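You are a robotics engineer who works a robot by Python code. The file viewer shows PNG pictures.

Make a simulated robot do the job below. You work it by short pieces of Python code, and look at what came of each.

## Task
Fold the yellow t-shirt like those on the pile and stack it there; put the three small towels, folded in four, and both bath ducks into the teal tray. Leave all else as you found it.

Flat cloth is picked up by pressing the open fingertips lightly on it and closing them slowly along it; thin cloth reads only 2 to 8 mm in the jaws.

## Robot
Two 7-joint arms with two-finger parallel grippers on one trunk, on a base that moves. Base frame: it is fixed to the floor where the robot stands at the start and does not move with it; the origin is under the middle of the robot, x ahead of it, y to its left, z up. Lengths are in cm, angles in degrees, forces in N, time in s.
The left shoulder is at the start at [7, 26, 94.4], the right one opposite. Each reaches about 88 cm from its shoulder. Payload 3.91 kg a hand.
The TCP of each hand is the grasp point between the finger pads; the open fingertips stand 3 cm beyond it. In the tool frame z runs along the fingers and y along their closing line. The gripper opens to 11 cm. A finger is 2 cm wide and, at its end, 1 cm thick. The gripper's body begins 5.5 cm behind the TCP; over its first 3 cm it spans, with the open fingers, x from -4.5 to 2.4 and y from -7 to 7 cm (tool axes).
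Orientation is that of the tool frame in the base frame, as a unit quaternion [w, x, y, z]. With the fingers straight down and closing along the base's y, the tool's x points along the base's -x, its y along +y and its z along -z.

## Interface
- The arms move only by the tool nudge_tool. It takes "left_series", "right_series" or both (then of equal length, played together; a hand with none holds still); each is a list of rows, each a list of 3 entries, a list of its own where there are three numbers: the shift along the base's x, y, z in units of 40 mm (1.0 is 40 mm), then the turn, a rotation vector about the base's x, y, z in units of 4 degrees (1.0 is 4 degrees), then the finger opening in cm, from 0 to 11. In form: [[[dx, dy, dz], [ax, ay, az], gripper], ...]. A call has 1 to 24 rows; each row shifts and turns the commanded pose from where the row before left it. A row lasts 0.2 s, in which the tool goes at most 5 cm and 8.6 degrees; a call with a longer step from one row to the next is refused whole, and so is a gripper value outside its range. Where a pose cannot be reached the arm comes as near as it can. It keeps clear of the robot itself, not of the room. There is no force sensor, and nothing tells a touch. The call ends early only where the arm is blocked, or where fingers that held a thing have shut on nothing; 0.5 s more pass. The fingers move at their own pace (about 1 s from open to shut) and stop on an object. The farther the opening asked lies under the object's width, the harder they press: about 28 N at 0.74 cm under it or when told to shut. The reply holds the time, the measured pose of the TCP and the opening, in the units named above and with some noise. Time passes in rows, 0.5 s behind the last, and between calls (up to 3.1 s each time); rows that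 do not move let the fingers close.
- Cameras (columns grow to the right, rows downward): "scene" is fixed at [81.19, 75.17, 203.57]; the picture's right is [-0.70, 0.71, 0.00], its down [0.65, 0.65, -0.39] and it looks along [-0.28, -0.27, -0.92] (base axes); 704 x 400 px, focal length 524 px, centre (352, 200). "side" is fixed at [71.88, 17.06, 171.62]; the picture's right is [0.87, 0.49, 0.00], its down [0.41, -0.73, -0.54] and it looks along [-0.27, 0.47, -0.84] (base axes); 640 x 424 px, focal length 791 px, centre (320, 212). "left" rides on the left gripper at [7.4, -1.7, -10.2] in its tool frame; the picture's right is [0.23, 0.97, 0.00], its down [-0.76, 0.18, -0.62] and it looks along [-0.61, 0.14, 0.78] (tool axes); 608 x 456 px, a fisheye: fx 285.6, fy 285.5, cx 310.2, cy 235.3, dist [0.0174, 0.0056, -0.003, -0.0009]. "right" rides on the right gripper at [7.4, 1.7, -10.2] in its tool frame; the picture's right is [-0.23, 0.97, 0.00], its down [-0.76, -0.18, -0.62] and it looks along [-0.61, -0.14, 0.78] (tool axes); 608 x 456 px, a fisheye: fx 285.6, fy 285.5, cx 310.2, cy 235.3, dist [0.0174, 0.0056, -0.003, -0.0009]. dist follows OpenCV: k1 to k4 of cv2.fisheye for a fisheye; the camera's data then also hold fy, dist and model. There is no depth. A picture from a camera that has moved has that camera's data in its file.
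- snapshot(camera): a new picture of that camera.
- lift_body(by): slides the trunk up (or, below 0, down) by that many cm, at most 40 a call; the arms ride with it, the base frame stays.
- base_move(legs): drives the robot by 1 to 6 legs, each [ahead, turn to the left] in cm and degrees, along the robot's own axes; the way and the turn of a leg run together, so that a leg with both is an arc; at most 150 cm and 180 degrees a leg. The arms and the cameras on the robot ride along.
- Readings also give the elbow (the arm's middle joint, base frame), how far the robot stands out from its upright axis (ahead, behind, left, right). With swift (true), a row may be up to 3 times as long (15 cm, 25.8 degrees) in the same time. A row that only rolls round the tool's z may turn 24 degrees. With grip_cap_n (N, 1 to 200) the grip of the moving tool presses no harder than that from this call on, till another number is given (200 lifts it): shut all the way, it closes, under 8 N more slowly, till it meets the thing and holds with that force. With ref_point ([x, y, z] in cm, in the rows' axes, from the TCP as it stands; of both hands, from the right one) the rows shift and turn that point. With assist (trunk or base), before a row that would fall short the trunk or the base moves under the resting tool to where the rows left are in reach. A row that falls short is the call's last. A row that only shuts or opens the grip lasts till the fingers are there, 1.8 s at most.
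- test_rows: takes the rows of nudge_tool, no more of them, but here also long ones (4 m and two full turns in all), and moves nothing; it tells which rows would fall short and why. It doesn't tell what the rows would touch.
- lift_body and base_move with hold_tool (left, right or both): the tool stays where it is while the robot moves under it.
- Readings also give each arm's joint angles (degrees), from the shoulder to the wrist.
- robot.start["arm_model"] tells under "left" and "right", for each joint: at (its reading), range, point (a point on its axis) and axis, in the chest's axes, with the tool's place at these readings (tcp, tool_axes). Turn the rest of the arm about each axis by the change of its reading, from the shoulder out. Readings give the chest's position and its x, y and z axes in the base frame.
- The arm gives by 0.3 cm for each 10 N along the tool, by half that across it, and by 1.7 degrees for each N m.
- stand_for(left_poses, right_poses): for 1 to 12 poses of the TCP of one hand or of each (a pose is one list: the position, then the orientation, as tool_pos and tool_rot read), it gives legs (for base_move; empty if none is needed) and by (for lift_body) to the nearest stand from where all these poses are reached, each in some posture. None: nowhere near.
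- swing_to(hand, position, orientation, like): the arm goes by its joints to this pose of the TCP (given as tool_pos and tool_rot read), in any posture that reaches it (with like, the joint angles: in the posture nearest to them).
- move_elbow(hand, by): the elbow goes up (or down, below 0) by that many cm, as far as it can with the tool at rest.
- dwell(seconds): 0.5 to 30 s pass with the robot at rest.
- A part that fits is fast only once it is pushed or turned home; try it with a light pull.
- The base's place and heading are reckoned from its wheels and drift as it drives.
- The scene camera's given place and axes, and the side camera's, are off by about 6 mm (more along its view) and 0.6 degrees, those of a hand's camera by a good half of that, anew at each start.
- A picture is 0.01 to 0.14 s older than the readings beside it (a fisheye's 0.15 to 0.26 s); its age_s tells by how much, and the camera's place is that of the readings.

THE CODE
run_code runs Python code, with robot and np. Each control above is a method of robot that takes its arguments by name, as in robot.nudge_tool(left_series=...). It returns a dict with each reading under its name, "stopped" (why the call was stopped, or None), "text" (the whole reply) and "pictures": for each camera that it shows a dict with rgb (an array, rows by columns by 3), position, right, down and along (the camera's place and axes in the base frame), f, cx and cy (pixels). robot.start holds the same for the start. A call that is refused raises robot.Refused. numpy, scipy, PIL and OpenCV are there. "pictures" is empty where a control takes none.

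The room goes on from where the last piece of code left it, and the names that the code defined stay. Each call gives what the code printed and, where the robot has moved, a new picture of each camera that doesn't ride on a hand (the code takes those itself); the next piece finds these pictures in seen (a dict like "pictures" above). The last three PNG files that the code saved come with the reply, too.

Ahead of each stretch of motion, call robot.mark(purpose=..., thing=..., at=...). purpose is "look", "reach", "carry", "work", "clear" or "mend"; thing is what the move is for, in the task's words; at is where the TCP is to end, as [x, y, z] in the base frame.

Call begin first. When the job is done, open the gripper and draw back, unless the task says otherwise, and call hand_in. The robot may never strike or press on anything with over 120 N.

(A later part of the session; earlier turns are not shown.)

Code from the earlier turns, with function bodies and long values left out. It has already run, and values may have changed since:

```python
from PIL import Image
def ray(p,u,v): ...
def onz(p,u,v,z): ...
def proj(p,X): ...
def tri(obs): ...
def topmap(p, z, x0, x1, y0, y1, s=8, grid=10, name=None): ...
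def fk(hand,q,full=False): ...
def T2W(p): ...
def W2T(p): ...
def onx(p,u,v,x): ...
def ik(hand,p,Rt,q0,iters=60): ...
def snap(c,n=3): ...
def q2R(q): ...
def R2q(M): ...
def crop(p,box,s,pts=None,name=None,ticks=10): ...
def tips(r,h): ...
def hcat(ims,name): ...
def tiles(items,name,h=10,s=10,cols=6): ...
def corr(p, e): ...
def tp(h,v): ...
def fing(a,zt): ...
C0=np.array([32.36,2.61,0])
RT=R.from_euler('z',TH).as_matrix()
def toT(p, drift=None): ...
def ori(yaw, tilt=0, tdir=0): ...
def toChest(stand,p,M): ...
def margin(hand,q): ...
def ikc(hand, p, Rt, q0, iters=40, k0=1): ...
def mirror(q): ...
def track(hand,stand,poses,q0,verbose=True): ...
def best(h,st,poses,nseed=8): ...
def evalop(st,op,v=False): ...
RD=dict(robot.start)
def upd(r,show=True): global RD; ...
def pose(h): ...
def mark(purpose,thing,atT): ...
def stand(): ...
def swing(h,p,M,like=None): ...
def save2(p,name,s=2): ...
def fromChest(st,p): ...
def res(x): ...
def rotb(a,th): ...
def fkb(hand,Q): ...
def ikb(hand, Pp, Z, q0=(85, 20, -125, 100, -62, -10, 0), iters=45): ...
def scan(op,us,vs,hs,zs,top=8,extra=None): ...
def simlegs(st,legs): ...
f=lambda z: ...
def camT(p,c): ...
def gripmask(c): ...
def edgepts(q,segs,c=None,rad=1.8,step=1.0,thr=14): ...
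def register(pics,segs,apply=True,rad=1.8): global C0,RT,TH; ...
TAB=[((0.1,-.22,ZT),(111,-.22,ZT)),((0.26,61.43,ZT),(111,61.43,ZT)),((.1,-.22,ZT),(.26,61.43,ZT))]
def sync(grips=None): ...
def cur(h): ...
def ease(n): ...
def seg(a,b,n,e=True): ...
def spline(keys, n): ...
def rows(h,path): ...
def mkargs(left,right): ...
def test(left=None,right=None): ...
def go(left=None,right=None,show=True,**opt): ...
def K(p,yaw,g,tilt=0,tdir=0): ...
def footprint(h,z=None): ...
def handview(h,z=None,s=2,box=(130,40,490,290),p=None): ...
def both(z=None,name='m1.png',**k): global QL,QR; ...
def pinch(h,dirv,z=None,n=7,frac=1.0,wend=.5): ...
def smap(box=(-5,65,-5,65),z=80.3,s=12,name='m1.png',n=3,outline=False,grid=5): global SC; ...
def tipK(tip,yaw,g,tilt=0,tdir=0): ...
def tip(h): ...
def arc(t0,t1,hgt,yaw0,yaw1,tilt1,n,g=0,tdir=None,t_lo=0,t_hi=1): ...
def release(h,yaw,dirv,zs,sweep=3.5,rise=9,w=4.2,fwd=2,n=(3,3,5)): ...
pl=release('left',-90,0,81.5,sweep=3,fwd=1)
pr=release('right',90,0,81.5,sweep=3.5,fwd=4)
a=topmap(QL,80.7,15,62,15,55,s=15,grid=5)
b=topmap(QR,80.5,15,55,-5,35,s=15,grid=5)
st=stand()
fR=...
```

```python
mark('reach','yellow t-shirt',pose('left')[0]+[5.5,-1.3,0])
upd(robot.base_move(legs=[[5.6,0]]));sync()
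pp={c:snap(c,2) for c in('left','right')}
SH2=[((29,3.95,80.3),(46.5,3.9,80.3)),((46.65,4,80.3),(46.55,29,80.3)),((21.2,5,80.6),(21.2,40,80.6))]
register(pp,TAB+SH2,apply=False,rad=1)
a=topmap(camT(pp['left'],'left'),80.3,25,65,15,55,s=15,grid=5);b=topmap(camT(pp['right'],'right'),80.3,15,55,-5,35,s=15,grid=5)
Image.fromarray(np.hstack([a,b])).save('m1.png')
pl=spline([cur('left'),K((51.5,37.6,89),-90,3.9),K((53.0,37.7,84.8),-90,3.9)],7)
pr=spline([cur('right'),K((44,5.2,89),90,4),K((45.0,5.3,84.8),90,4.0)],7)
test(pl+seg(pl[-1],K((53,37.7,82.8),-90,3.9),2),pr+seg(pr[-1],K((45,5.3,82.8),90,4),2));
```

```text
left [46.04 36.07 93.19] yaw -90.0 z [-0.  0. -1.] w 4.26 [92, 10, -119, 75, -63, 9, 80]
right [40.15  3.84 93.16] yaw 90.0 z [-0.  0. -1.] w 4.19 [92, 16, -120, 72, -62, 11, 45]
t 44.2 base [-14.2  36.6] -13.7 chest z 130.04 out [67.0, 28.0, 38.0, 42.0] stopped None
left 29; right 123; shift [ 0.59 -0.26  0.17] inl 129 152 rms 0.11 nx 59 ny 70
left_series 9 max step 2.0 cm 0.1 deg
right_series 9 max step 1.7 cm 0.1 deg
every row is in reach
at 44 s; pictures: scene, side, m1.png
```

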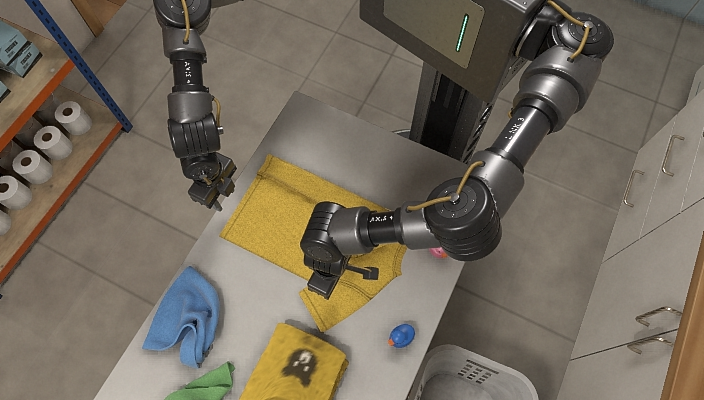

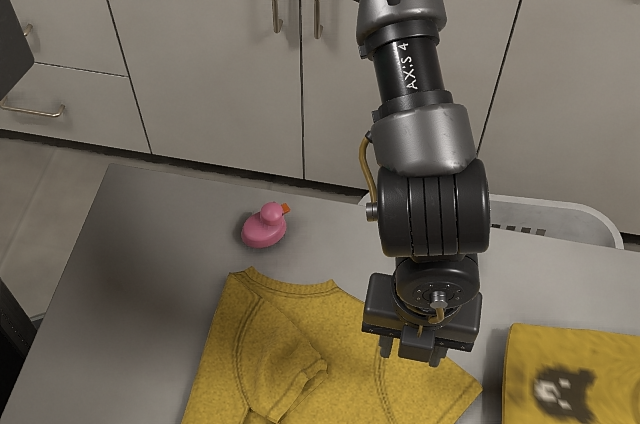

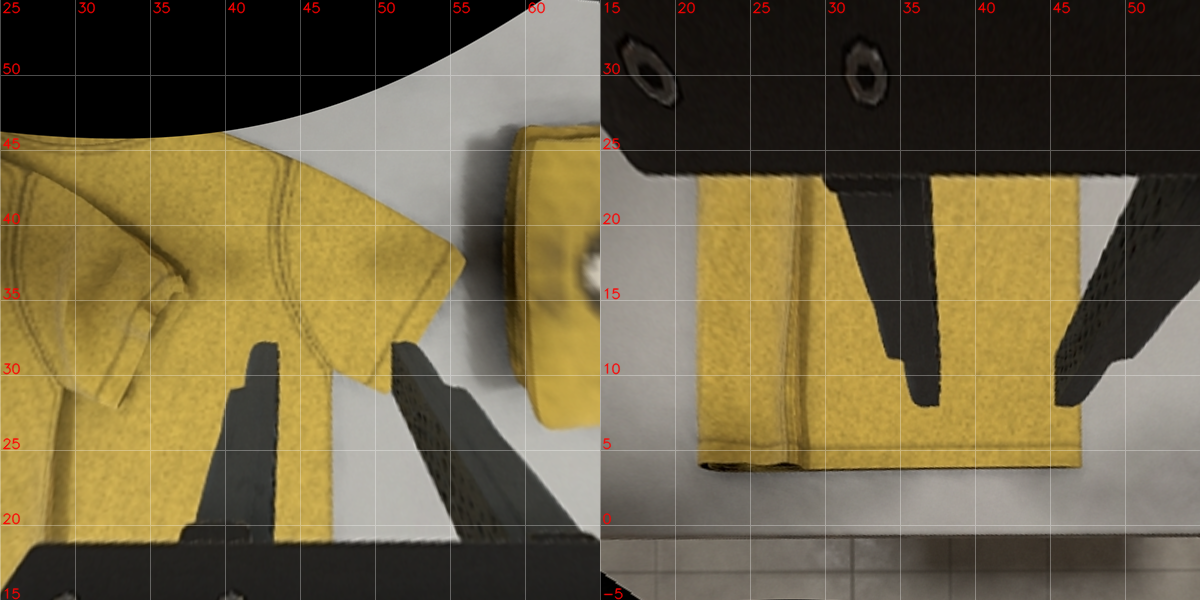

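```python
register(pp,TAB+SH2,rad=1.2)
pl=spline([cur('left'),K((51.5,37.6,89),-90,3.9),K((53.0,37.7,84.8),-90,3.9)],7)
pr=spline([cur('right'),K((44,5.2,89),90,4),K((45.0,5.3,84.8),90,4.0)],7)
mark('reach','yellow t-shirt',pl[-1][0])
go(pl,pr);both(80.3)
```

```text
left 34; right 124; shift [ 0.61 -0.27  0.19] inl 127 158 rms 0.111 nx 59 ny 68
left [52.66 37.81 85.07] yaw -90.2 z [ 0.  0. -1.] w 3.96 [80, -1, -131, 35, -56, 25, 61]
right [44.63  5.41 85.07] yaw 90.0 z [-0. -0. -1.] w 3.89 [80, -1, -130, 34, -57, 24, 33]
t 46.0 base [-15.   37.5] -13.8 chest z 130.06 out [72.0, 28.0, 33.0, 33.0] stopped None
   left meas-cmd [-0.34  0.11  0.27] rot [ 0.1 -0.2 -0.2]
   right meas-cmd [-0.37  0.11  0.27] rot [-0.2  0.   0. ]
at 46 s; pictures: scene, side, m1.png
```

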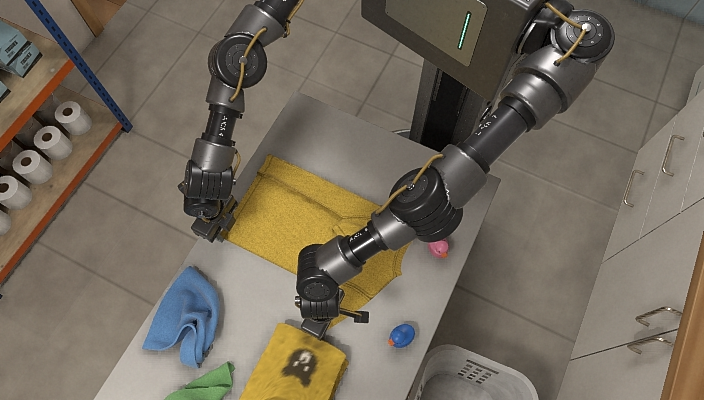

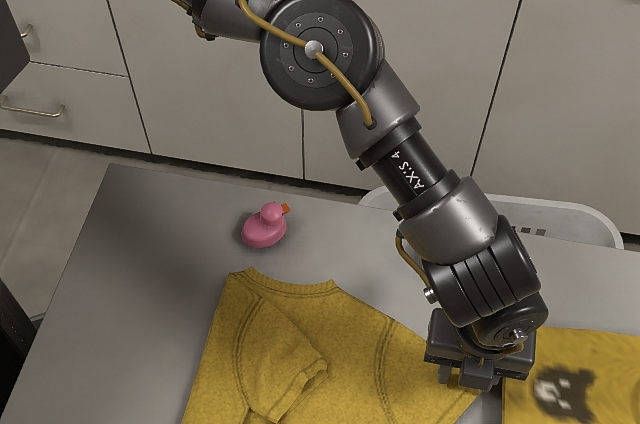

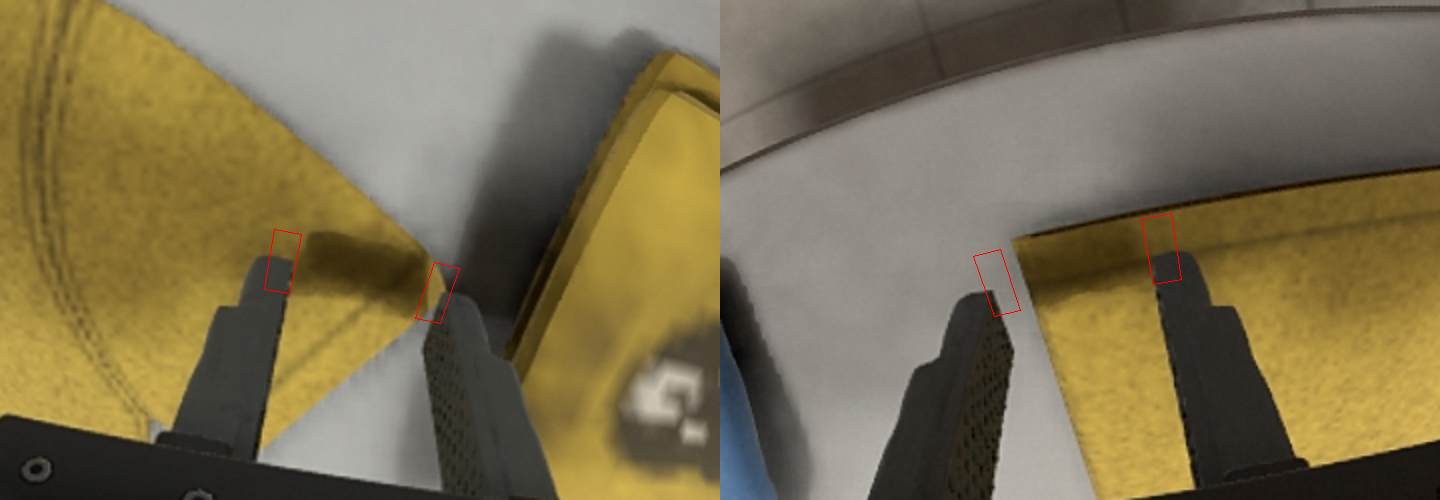

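```python
sync()
pp={c:snap(c,2) for c in('left','right')}
SH3=SH2+[((50.4,28.7,80.3),(55.8,37.9,80.3))]
register(pp,TAB+SH3,rad=1.2)
print(pose('left')[0],pose('right')[0])
a=topmap(camT(pp['left'],'left'),80.3,40,65,25,50,s=24,grid=5);b=topmap(camT(pp['right'],'right'),80.3,30,55,-5,20,s=24,grid=5)
Image.fromarray(np.hstack([a,b])).save('m1.png')
```

```text
left 13; right 83; shift [-0.46  0.14 -0.03] inl 63 96 rms 0.103 nx 10 ny 57
[53.09879946 37.68035795 85.07      ] [45.083561    5.27842973 85.07      ]
at 46 s; pictures: m1.png
```

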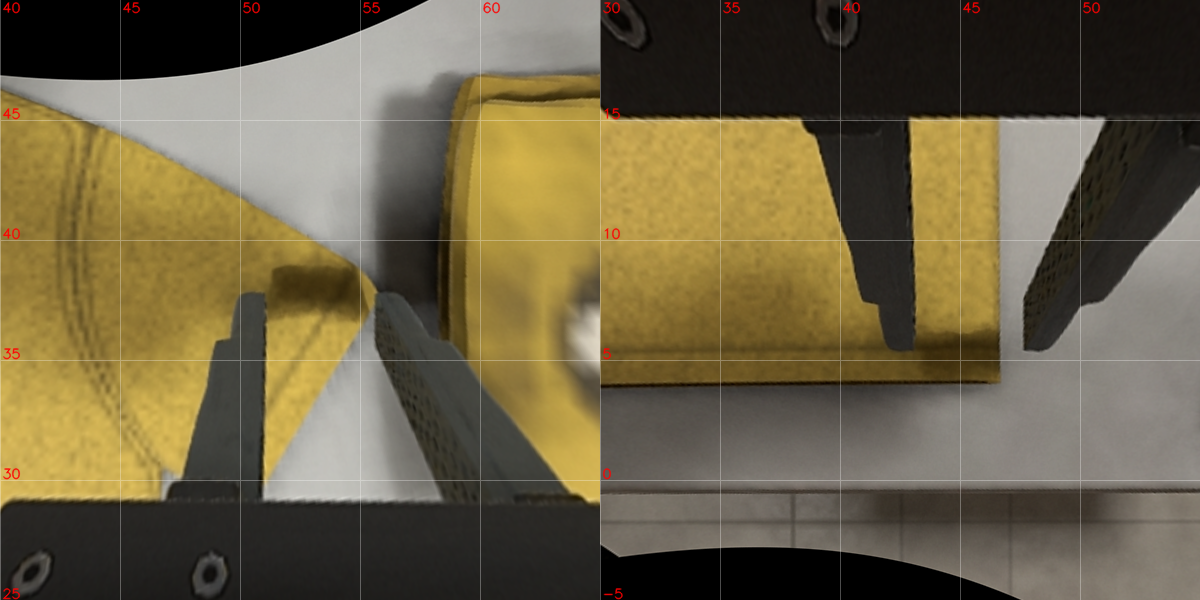

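```python
def pinchpath(a,dirv,n=7,frac=1.0,wend=.5):
    p,M,g=a;d=np.array([np.cos(np.radians(dirv)),np.sin(np.radians(dirv)),0]);out=[]
    ws=np.linspace(g,wend,n+1)
    for i in range(1,n+1): out.append((p+d*frac*(g-ws[min(i+1,n)])/2,M,ws[i]) if i>1 else (p+d*frac*(g-ws[1])/2,M,ws[i]-0*g))
    out=[(p+d*frac*(g-ws[i])/2,M,ws[i-1]) for i in range(1,n+1)]+[(p+d*frac*(g-wend)/2,M,wend)]*1
    out.append((out[-1][0],M,0));return out
a=K((53.2,37.7,82.8),-90,3.9);b=K((45.05,5.35,82.8),90,4.0)
pl=seg(cur('left'),a,3)+pinchpath(a,180);pr=seg(cur('right'),b,3)+pinchpath(b,180)
mark('work','yellow t-shirt',pl[-1][0])
go(pl,pr);both(None,s=3,box=(200,100,430,270),name='m2.png');smap(outline=True,s=14);
```

```text
left [51.55 37.64 83.26] yaw -89.6 z [ 0.01 -0.01 -1.  ] w 0.53 [79, 1, -127, 39, -55, 20, 63]
right [43.32  5.37 83.27] yaw 89.9 z [ 0.01 -0.   -1.  ] w 0.46 [79, 3, -126, 42, -56, 18, 34]
t 53.3 base [-14.6  37.3] -13.8 chest z 130.06 out [70.0, 28.0, 33.0, 34.0] stopped None
   left meas-cmd [ 0.05 -0.06  0.46] rot [-0.3 -0.5  0.4]
   right meas-cmd [0.02 0.02 0.47] rot [-0.  -0.6 -0.1]
at 53 s; pictures: scene, side, m2.png, m1.png
```

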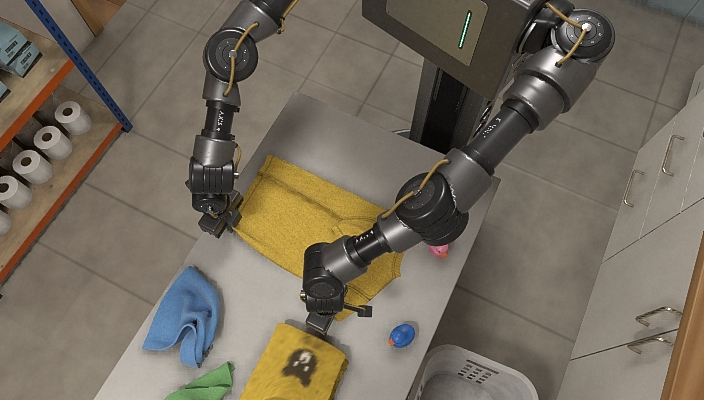

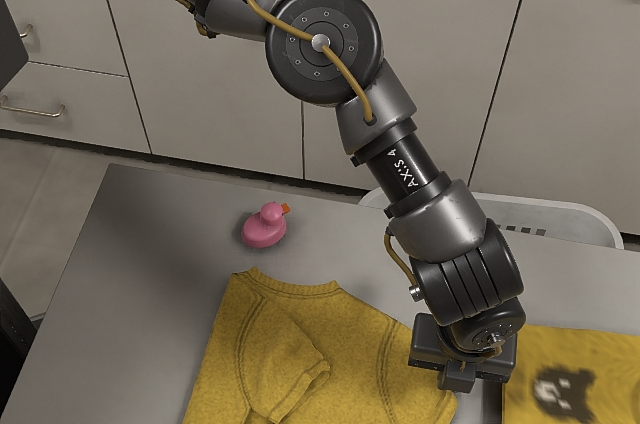

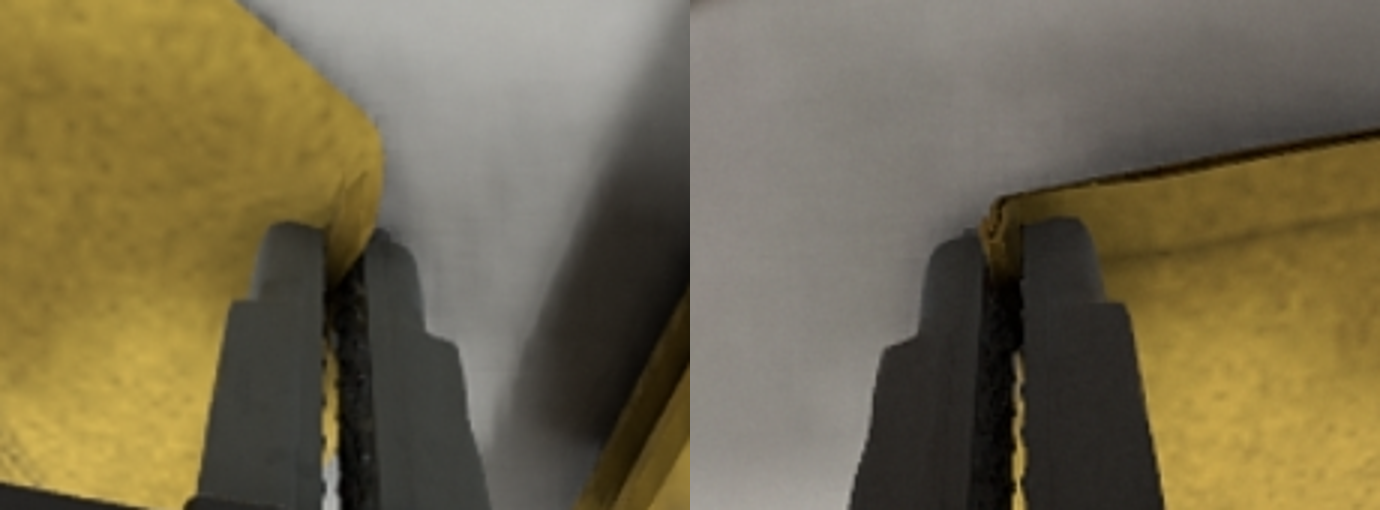

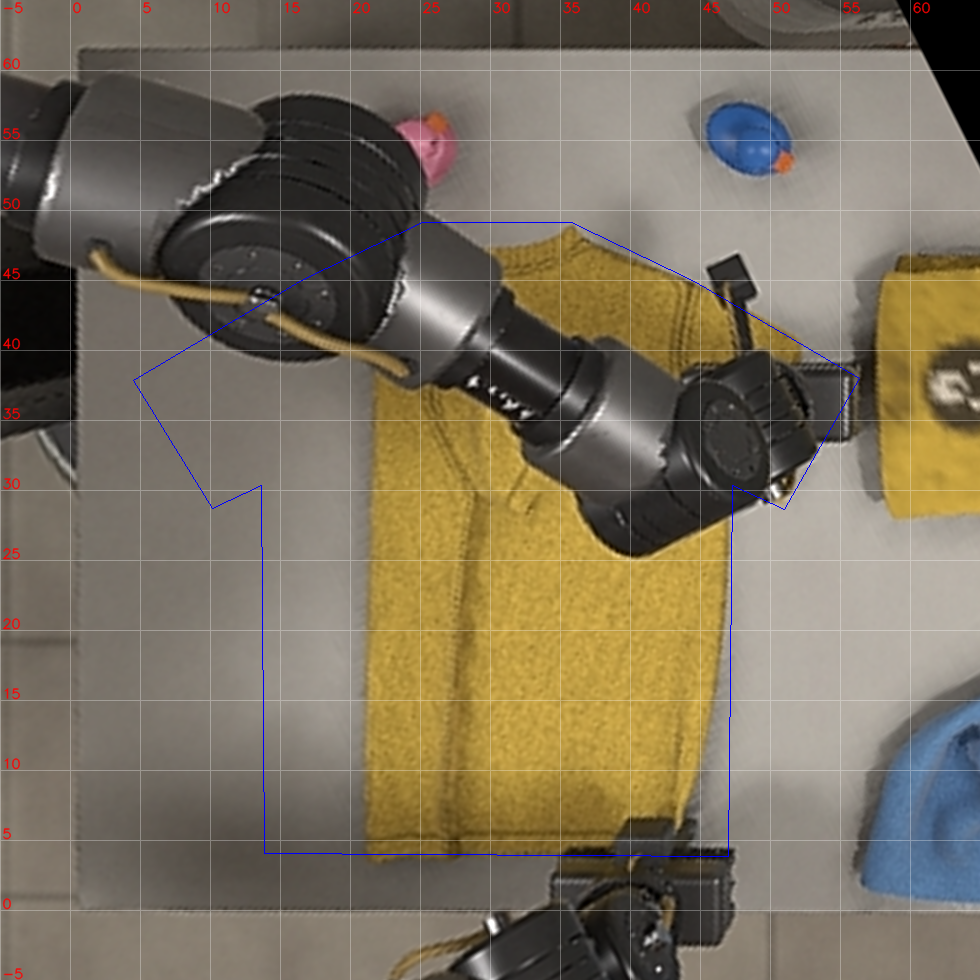

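```python
pl=arc(tip('left')+[0,0,.4],(27.2,37.7,82.2),9.5,-90,-90,18,16)
pr=arc(tip('right')+[0,0,.4],(34.3,5.35,81.4),3.4,90,90,18,16)
test(pl,pr)
mark('work','yellow t-shirt',pl[-1][0])
go(pl,pr);both(None,name='m2.png');smap(outline=True,s=14);
```

```text
left_series 16 max step 2.7 cm 1.4 deg
right_series 16 max step 1.1 cm 1.4 deg
every row is in reach
left [26.2  37.64 85.05] yaw -90.2 z [ 0.31 -0.   -0.95] w 0.49 [80, 2, -125, 114, -73, -38, 129]
right [33.34  5.32 84.24] yaw 89.9 z [ 0.31 -0.   -0.95] w 0.43 [81, 27, -120, 96, -45, -26, 50]
t 56.9 base [-14.6  37.3] -13.8 chest z 130.09 out [58.0, 28.0, 33.0, 49.0] stopped None
   left meas-cmd [-0.07 -0.06 -0.  ] rot [-0.1 -0.1 -0.2]
   right meas-cmd [-0.03 -0.03 -0.01] rot [ 0.  -0.1 -0.1]
at 57 s; pictures: scene, side, m2.png, m1.png
```

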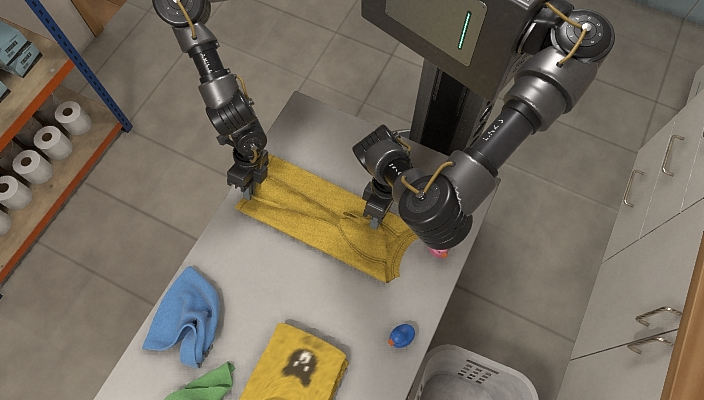

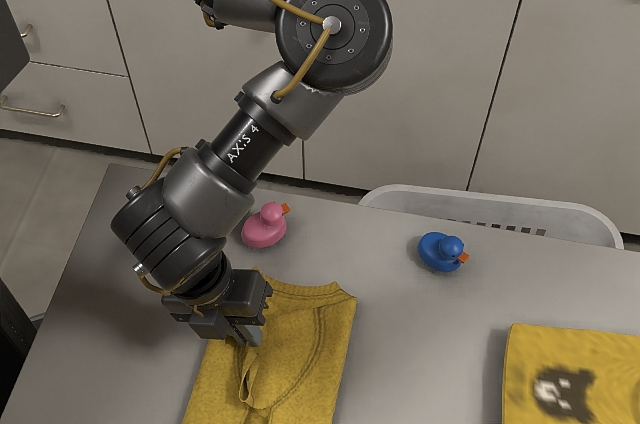

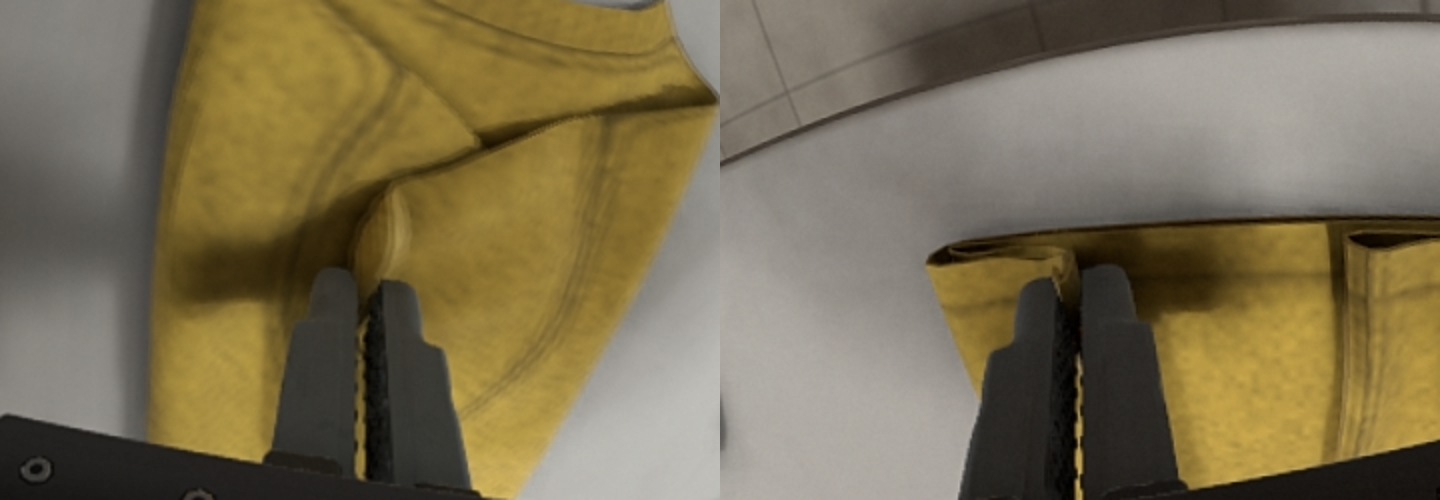

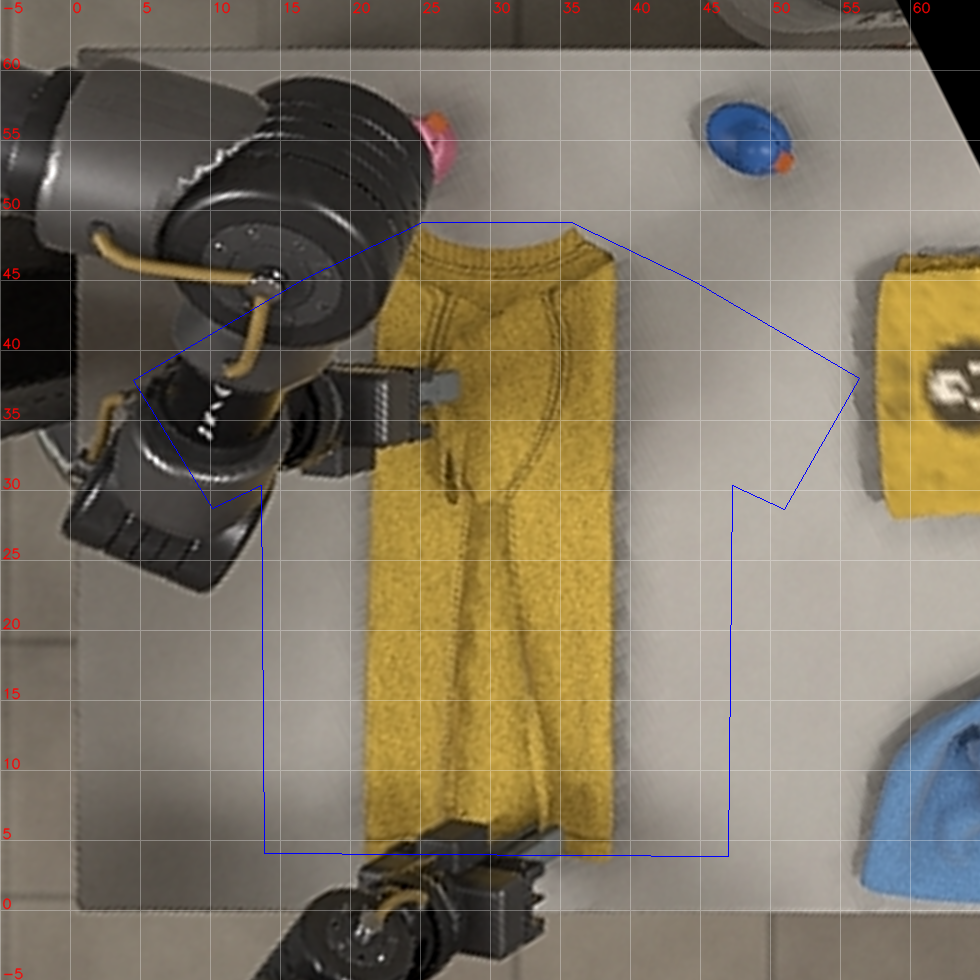

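```python
st=stand()
pl=release('left',-90,180,82.3,sweep=3,fwd=1,rise=5,n=(3,3,3));pr=release('right',90,180,81.6,sweep=2.5,fwd=1,rise=5,n=(3,3,3))
tl=K(fromChest(st,[35,11,-36]),st[2]-90,4.4);tr=K(fromChest(st,[35,-11,-36]),st[2]+90,4.4)
pl=pl[:6]+spline([pl[5],pl[-1],tl],9);pr=pr[:6]+spline([pr[5],pr[-1],tr],9)
print(tl[0],tr[0]);test(pl,pr)
mark('clear','yellow t-shirt',pl[-1][0])
go(pl,pr);both(None,name='m2.png');smap(outline=True,s=14);
```

```text
[22.03969964 39.62576447 94.09      ] [16.7856979  18.26235029 94.09      ]
left_series 15 max step 1.5 cm 5.0 deg
right_series 15 max step 3.6 cm 5.0 deg
every row is in reach
left [22.02 39.62 94.05] yaw -103.6 z [-0. -0. -1.] w 4.49 [90, 12, -115, 128, -70, -15, 114]
right [16.79 18.25 94.05] yaw 76.3 z [ 0.  0. -1.] w 4.49 [90, 11, -114, 128, -71, -15, 114]
t 61.0 base [-14.6  37.3] -13.8 chest z 130.21 out [52.0, 28.0, 39.0, 38.0] stopped None
   left meas-cmd [-0.02 -0.   -0.04] rot [-0.2  0.   0.2]
   right meas-cmd [ 0.   -0.02 -0.04] rot [ 0.1 -0.1  0.1]
at 61 s; pictures: scene, side, m2.png, m1.png
```

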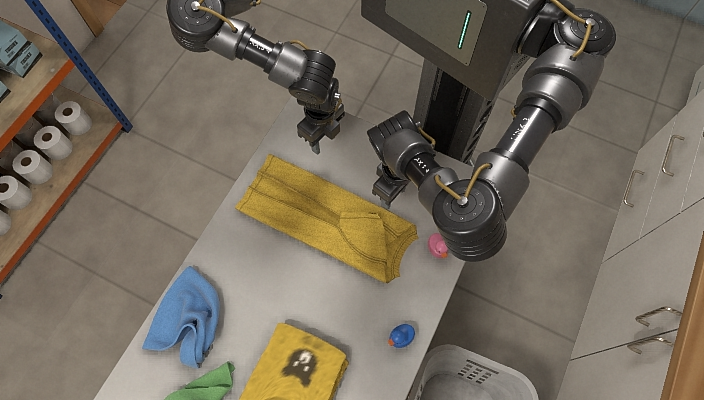

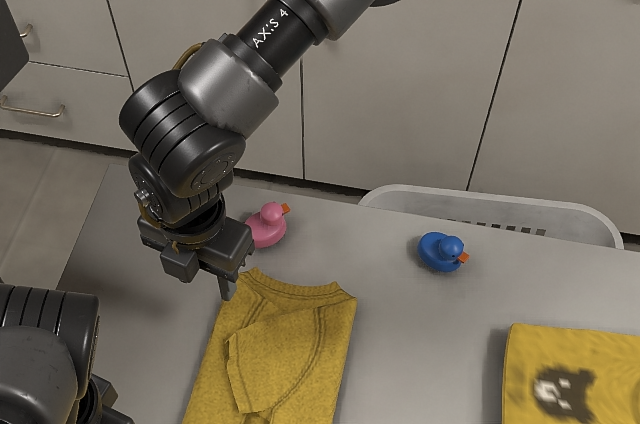

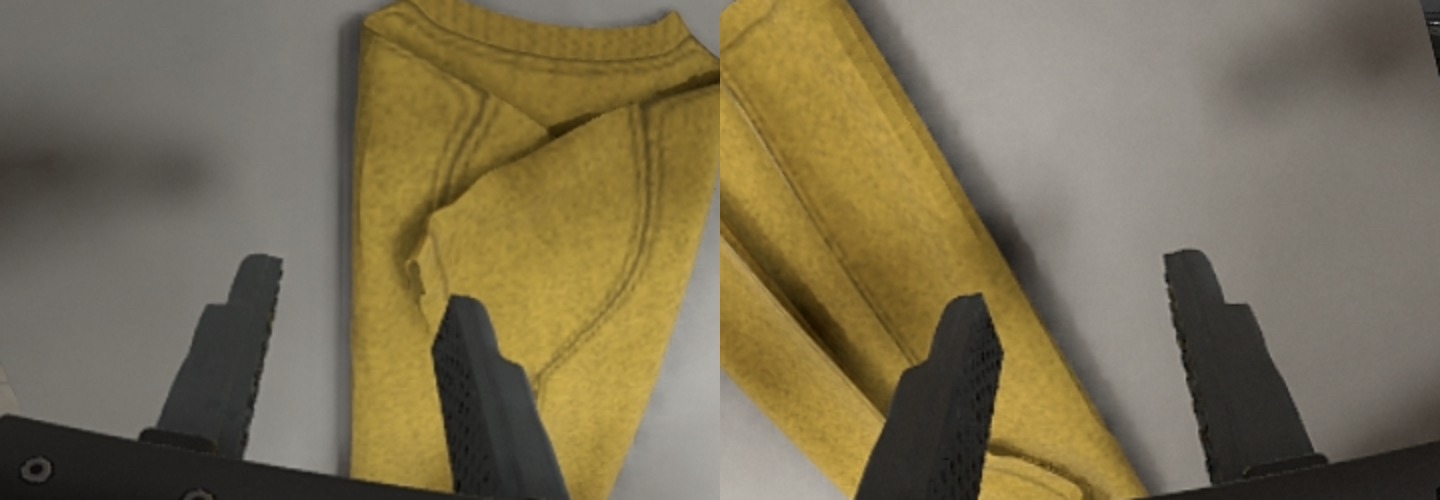

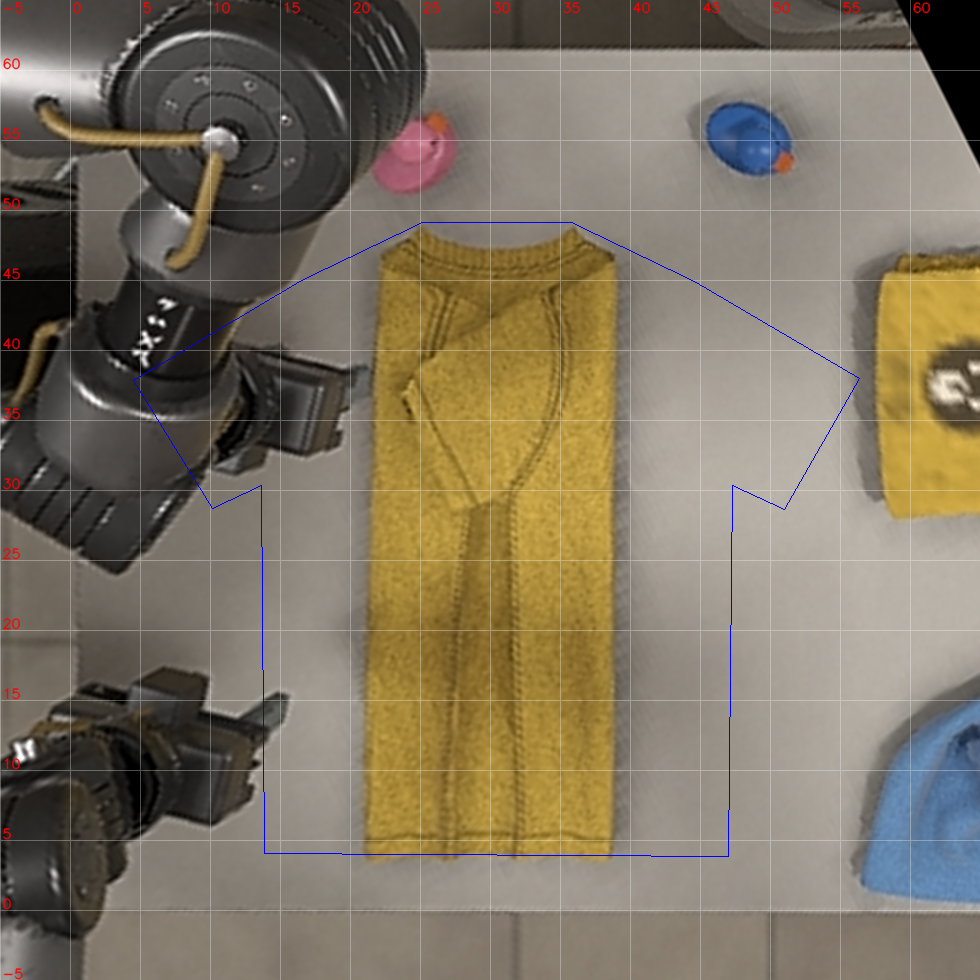

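```python
st=stand();print(st)
l1=[-11,-90-st[2]];e=simlegs(st,[l1])[-1];print(e)
r_=21.5;legs=[l1,[e[1]+3.0,0],[r_*np.pi/2,90]];e=simlegs(st,legs)[-1];legs.append([22-e[0],0])
legs=np.round(legs,1).tolist();sl=simlegs(st,legs);print(legs,np.array(sl))
mark('reach','yellow t-shirt',fromChest((*sl[-1],130),[35,11,-36]))
upd(robot.base_move(legs=legs))
P4={c:snap(c,2) for c in('left','right')};save2(P4['left'],'m1.png',1.5);save2(P4['right'],'m2.png',1.5)
```

```text
(np.float64(-14.57455106908705), np.float64(37.302696521970255), np.float64(-13.81680368451542), 130.21)
(np.float64(-20.87), np.float64(45.34), np.float64(-90.0))
[[-11.0, -76.2], [48.3, 0.0], [33.8, 90.0], [21.4, 0.0]] [[-2.087e+01  4.534e+01 -9.002e+01]
 [-2.088e+01 -2.960e+00 -9.002e+01]
 [ 6.300e-01 -2.449e+01 -2.000e-02]
 [ 2.203e+01 -2.449e+01 -2.000e-02]]
left [ 54.89 -14.18  94.12] yaw -90.4 z [-0. -0. -1.] w 4.49 [90, 12, -115, 128, -70, -15, 114]
right [ 54.66 -36.17  94.11] yaw 89.3 z [ 0.  0. -1.] w 4.49 [90, 11, -114, 128, -71, -15, 114]
t 72.9 base [ 20.1 -24.7] -0.6 chest z 130.21 out [52.0, 28.0, 39.0, 38.0] stopped None
at 73 s; pictures: scene, side, m1.png, m2.png
```

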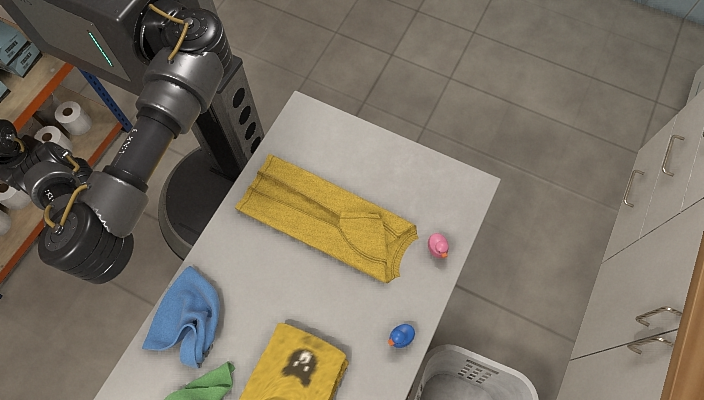

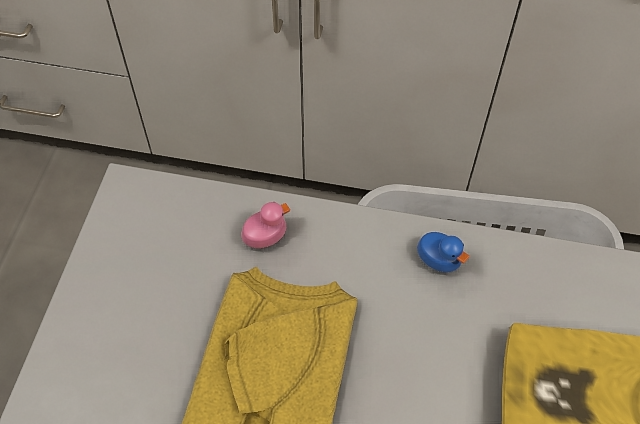

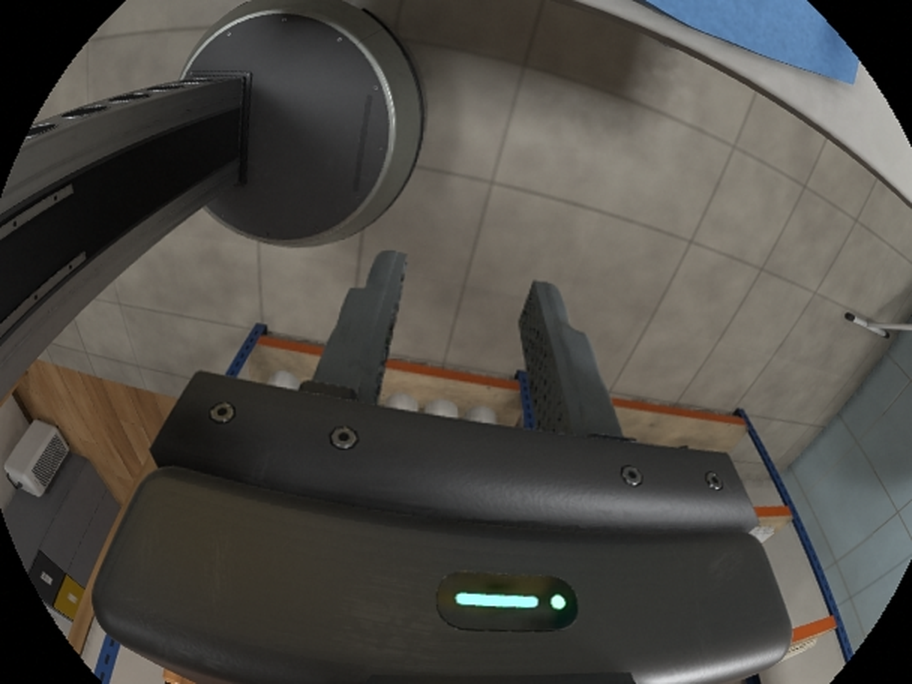

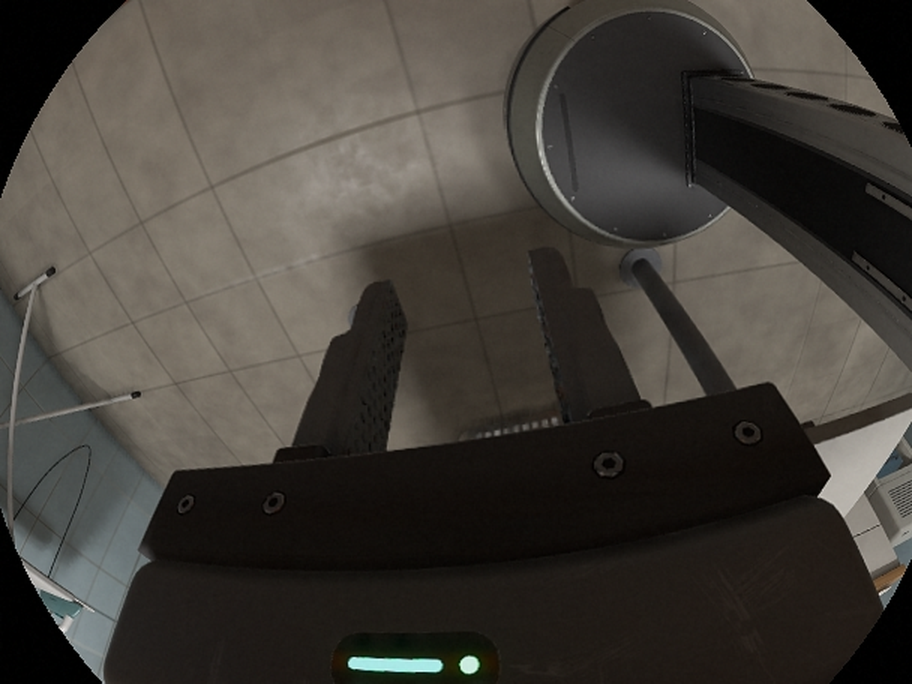

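```python
R4=camT(P4['right'],'right');L4=camT(P4['left'],'left')
a=topmap(R4,0.5,-10,120,-40,60,s=6);b=topmap(L4,79.8,45,95,-20,30,s=12,grid=5);Image.fromarray(np.hstack([a,b])).save('m1.png')
```

```text
at 73 s; pictures: m1.png
```

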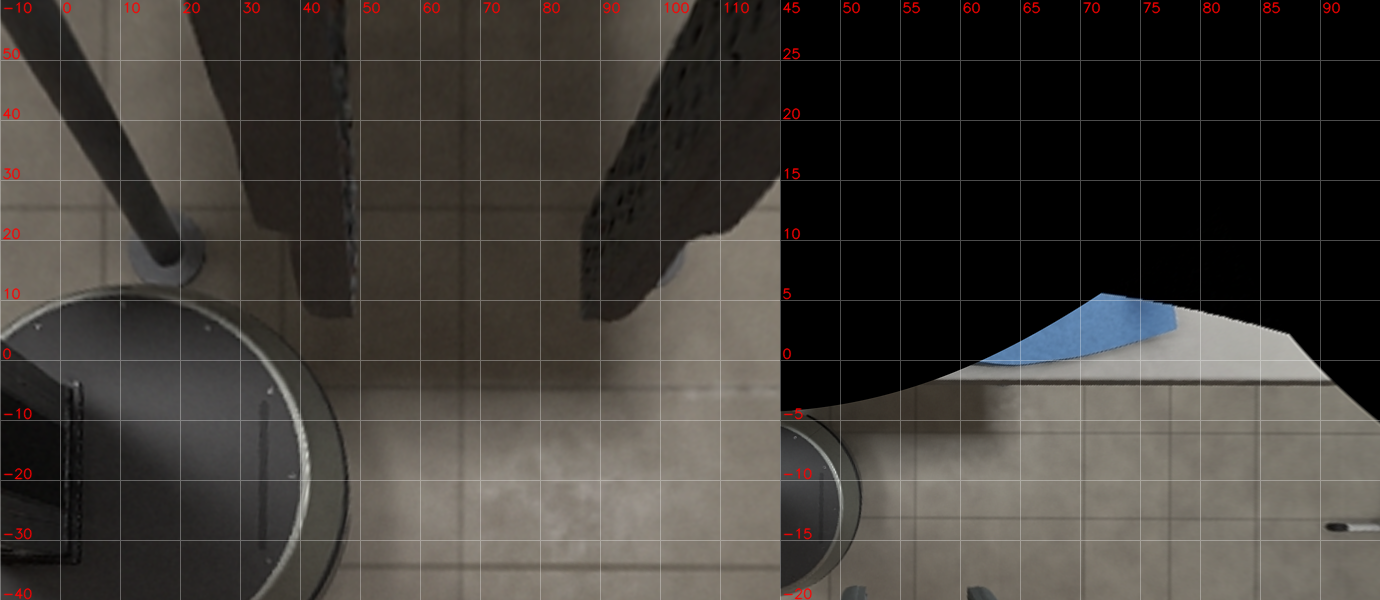

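```python
LEGS=[(17.3,19),(97,19)]
C0=C0+RT@np.array([.4,-1.1,0])
st=stand();legs=[[9.0,0],[1.2,90-st[2]]];sl=simlegs(st,legs);print(np.array(sl))
mark('reach','yellow t-shirt',fromChest((*sl[-1],130),[35,11,-36]))
upd(robot.base_move(legs=legs))
pp={c:snap(c,2) for c in('left','right')}
STRIP=[((21.15,4,80.7),(21.6,40,80.7)),((38.65,4,80.7),(38.8,44,80.7))]
register(pp,TAB+STRIP,rad=2.5);register(pp,TAB+STRIP,rad=1)
a=topmap(camT(pp['left'],'left'),80.5,0,60,-10,50,s=11,grid=5);b=topmap(camT(pp['right'],'right'),80.5,0,60,-10,50,s=11,grid=5)
Image.fromarray(np.hstack([a,b])).save('m1.png');print(stand())
for h in('left','right'):
    M=q2R(RD[h+'_tool_rot']);print(h,np.array(RD[h+'_tool_pos'])+M@[7.4,-1.7 if h=='left' else 1.7,-10.2]-pp[h]['position'])
```

```text
[[ 28.71 -23.74  -0.62]
 [ 29.47 -22.98  90.  ]]
left [17.87 11.37 94.1 ] yaw 1.6 z [ 0.01 -0.   -1.  ] w 4.49 [90, 12, -115, 128, -70, -15, 114]
right [39.83 11.91 94.04] yaw -178.7 z [ 0.  0. -1.] w 4.49 [90, 11, -114, 128, -71, -15, 114]
t 78.3 base [ 29.7 -23.5] 91.4 chest z 130.21 out [52.0, 28.0, 39.0, 38.0] stopped None
left 73; right 81; shift [-1.76  0.19  0.59] inl 125 154 rms 0.131 nx 56 ny 69
left 80; right 87; shift [-0.   -0.01  0.08] inl 137 167 rms 0.12 nx 57 ny 80
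(np.float64(30.83124807642631), np.float64(-23.646295644787156), np.float64(90.71125118257758), 130.21)
left [-0.02166419 -0.05562562 -0.01209644]
right [ 0.09172053 -0.0915972  -0.02082396]
at 78 s; pictures: scene, side, m1.png
```

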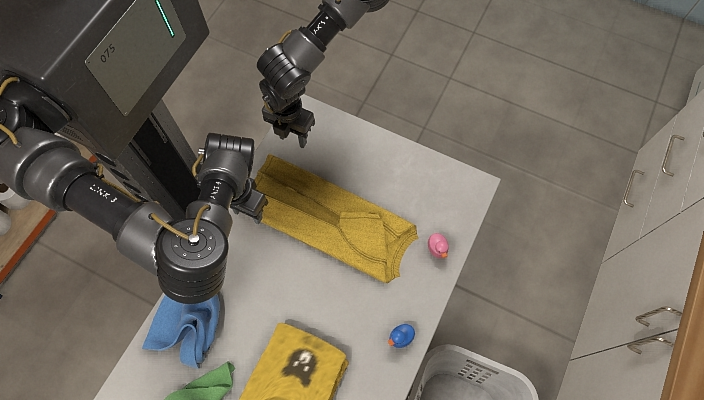

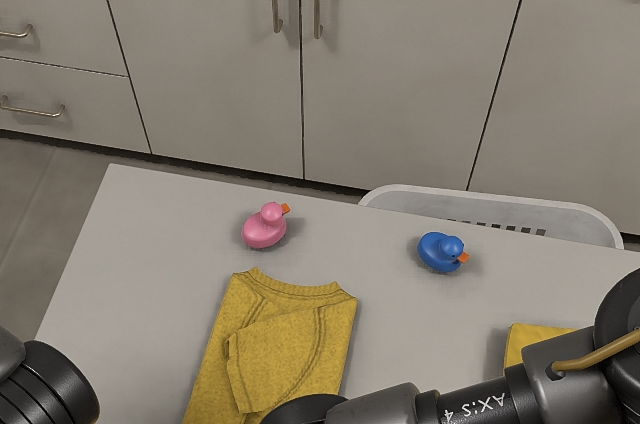

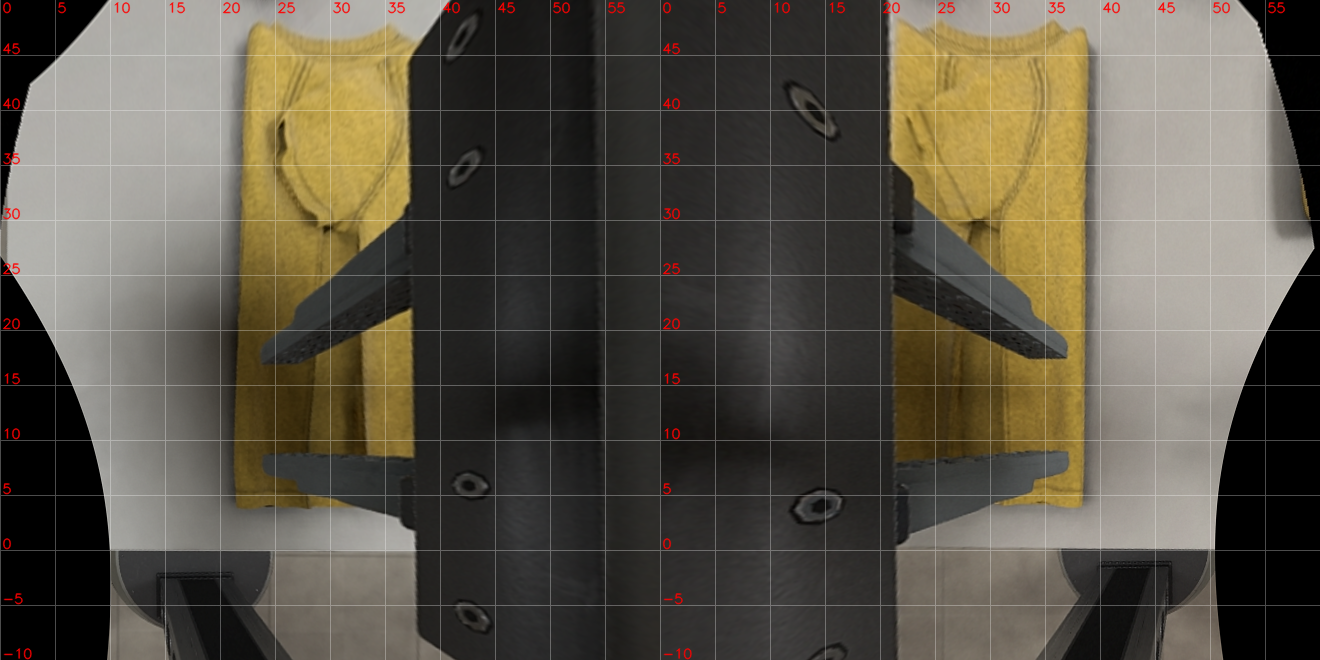

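```python
sync()
pl=spline([cur('left'),K((22.6,7.5,88),0,4.6),K((23.2,6.8,85.3),0,4.6)],7)
pr=spline([cur('right'),K((37.2,7.5,88),180,4.6),K((36.6,6.8,85.3),180,4.6)],7)
r=test(pl+seg(pl[-1],K((23.2,6.8,83),0,4.6),2)+seg(K((23.2,6.8,83),0,4.6),K((23.2,3,85),0,4.6),2),pr+seg(pr[-1],K((36.6,6.8,83),180,4.6),2)+seg(K((36.6,6.8,83),180,4.6),K((36.6,3,85),180,4.6),2))
if 'every row' in r['text']:
    mark('reach','yellow t-shirt',pl[-1][0]);go(pl,pr);both(80.6)
```

```text
left_series 11 max step 2.1 cm 0.2 deg
right_series 11 max step 2.1 cm 0.2 deg
left hand would fall short: row 10, 11 (row 10: the arm would meet the other arm; short by 0.9 cm and 0.0 degrees; another posture of the arm reaches the last pose; with assist the robot looks for a place from which the rows are in reach)
at 78 s; pictures: scene, side
```

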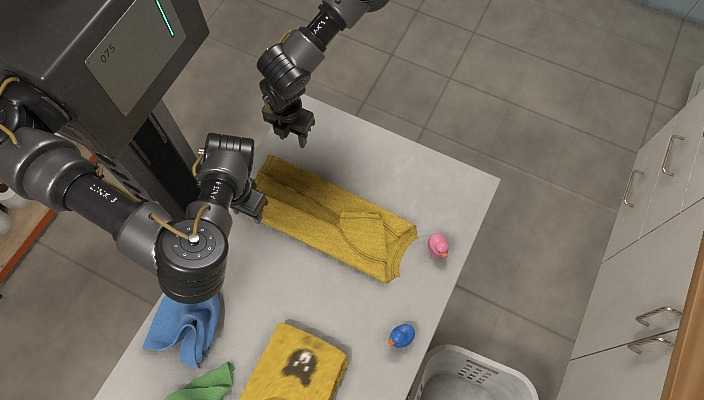

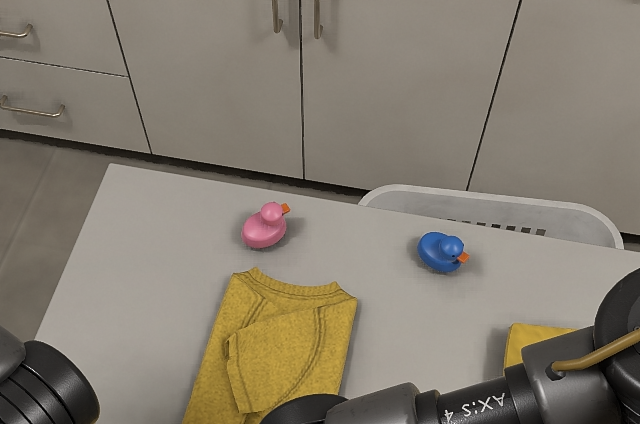

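```python
def TK(tp_,yaw,g,au=0,av=0): return tipK(tp_,yaw,g,np.hypot(au,av),np.degrees(np.arctan2(av,au)))
def chain(a,keys,n=1):
    out=[]
    for k in keys: out+=seg(a,k,n,False);a=k
    return out
for lean in (0,4,7):
    ks=[(7.5,86,0),(6.8,80.4,0),(8.8,80.4,0),(3.5,82.5,0),(10,92,0),(20,97,-5),(30,88,-12),(34,83,-15)]
    pl=chain(cur('left'),[TK((23.2,v,z),0,3,lean,av) for v,z,av in ks],2);pr=chain(cur('right'),[TK((36.6,v,z),180,3,-lean,av) for v,z,av in ks],2)
    print(lean);test(pl,pr)
```

```text
0
left_series 16 max step 6.9 cm 3.5 deg
right_series 16 max step 6.9 cm 3.5 deg
left hand would fall short: row 2, 8, 9, 15, 16 (row 2: the arm would meet the other arm; short by 0.3 cm and 0.0 degrees; another posture of the arm reaches the last pose; with assist the robot looks for a place from which the rows are in reach)
4
left_series 16 max step 6.9 cm 3.5 deg
right_series 16 max step 6.9 cm 3.5 deg
every row is in reach
7
left_series 16 max step 6.9 cm 3.5 deg
right_series 16 max step 6.9 cm 3.5 deg
every row is in reach
at 78 s; pictures: scene, side
```

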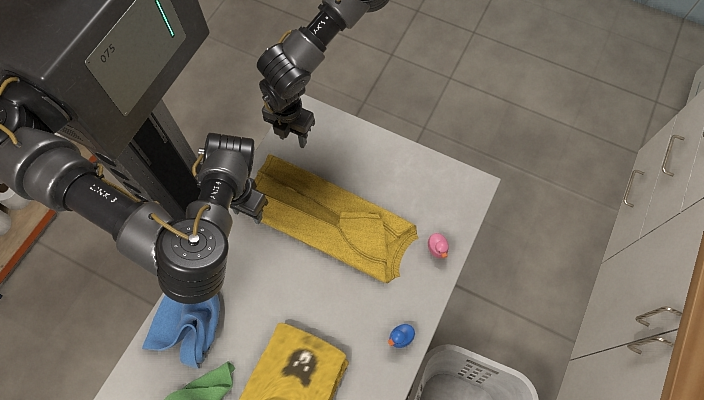

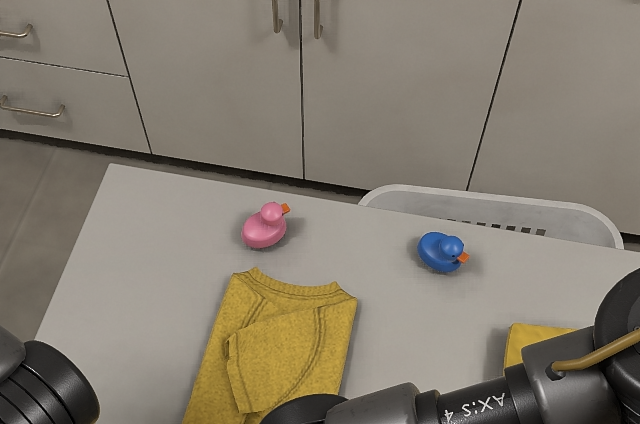

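```python
pl=spline([cur('left'),TK((22.4,7.5,85.5),0,4.6,3.5),TK((23.2,6.8,82.6),0,4.6,4)],7)
pr=spline([cur('right'),TK((37.4,7.5,85.5),180,4.6,-3.5),TK((36.6,6.8,82.6),180,4.6,-4)],7)
mark('reach','yellow t-shirt',pl[-1][0]);go(pl,pr);both(80.6)
```

```text
left [22.99  6.78 85.59] yaw 0.1 z [ 0.06  0.   -1.  ] w 4.49 [76, 6, -119, 122, -67, -29, 112]
right [36.81  6.81 85.53] yaw -179.9 z [-0.07 -0.   -1.  ] w 4.49 [76, 4, -118, 120, -68, -29, 114]
t 80.2 base [ 30.8 -23.6] 90.7 chest z 130.21 out [51.0, 28.0, 35.0, 34.0] stopped None
   left meas-cmd [-0.   -0.02 -0.  ] rot [0.2 0.4 0.1]
   right meas-cmd [ 0.    0.01 -0.06] rot [-0.  -0.   0.1]
at 80 s; pictures: scene, side, m1.png
```

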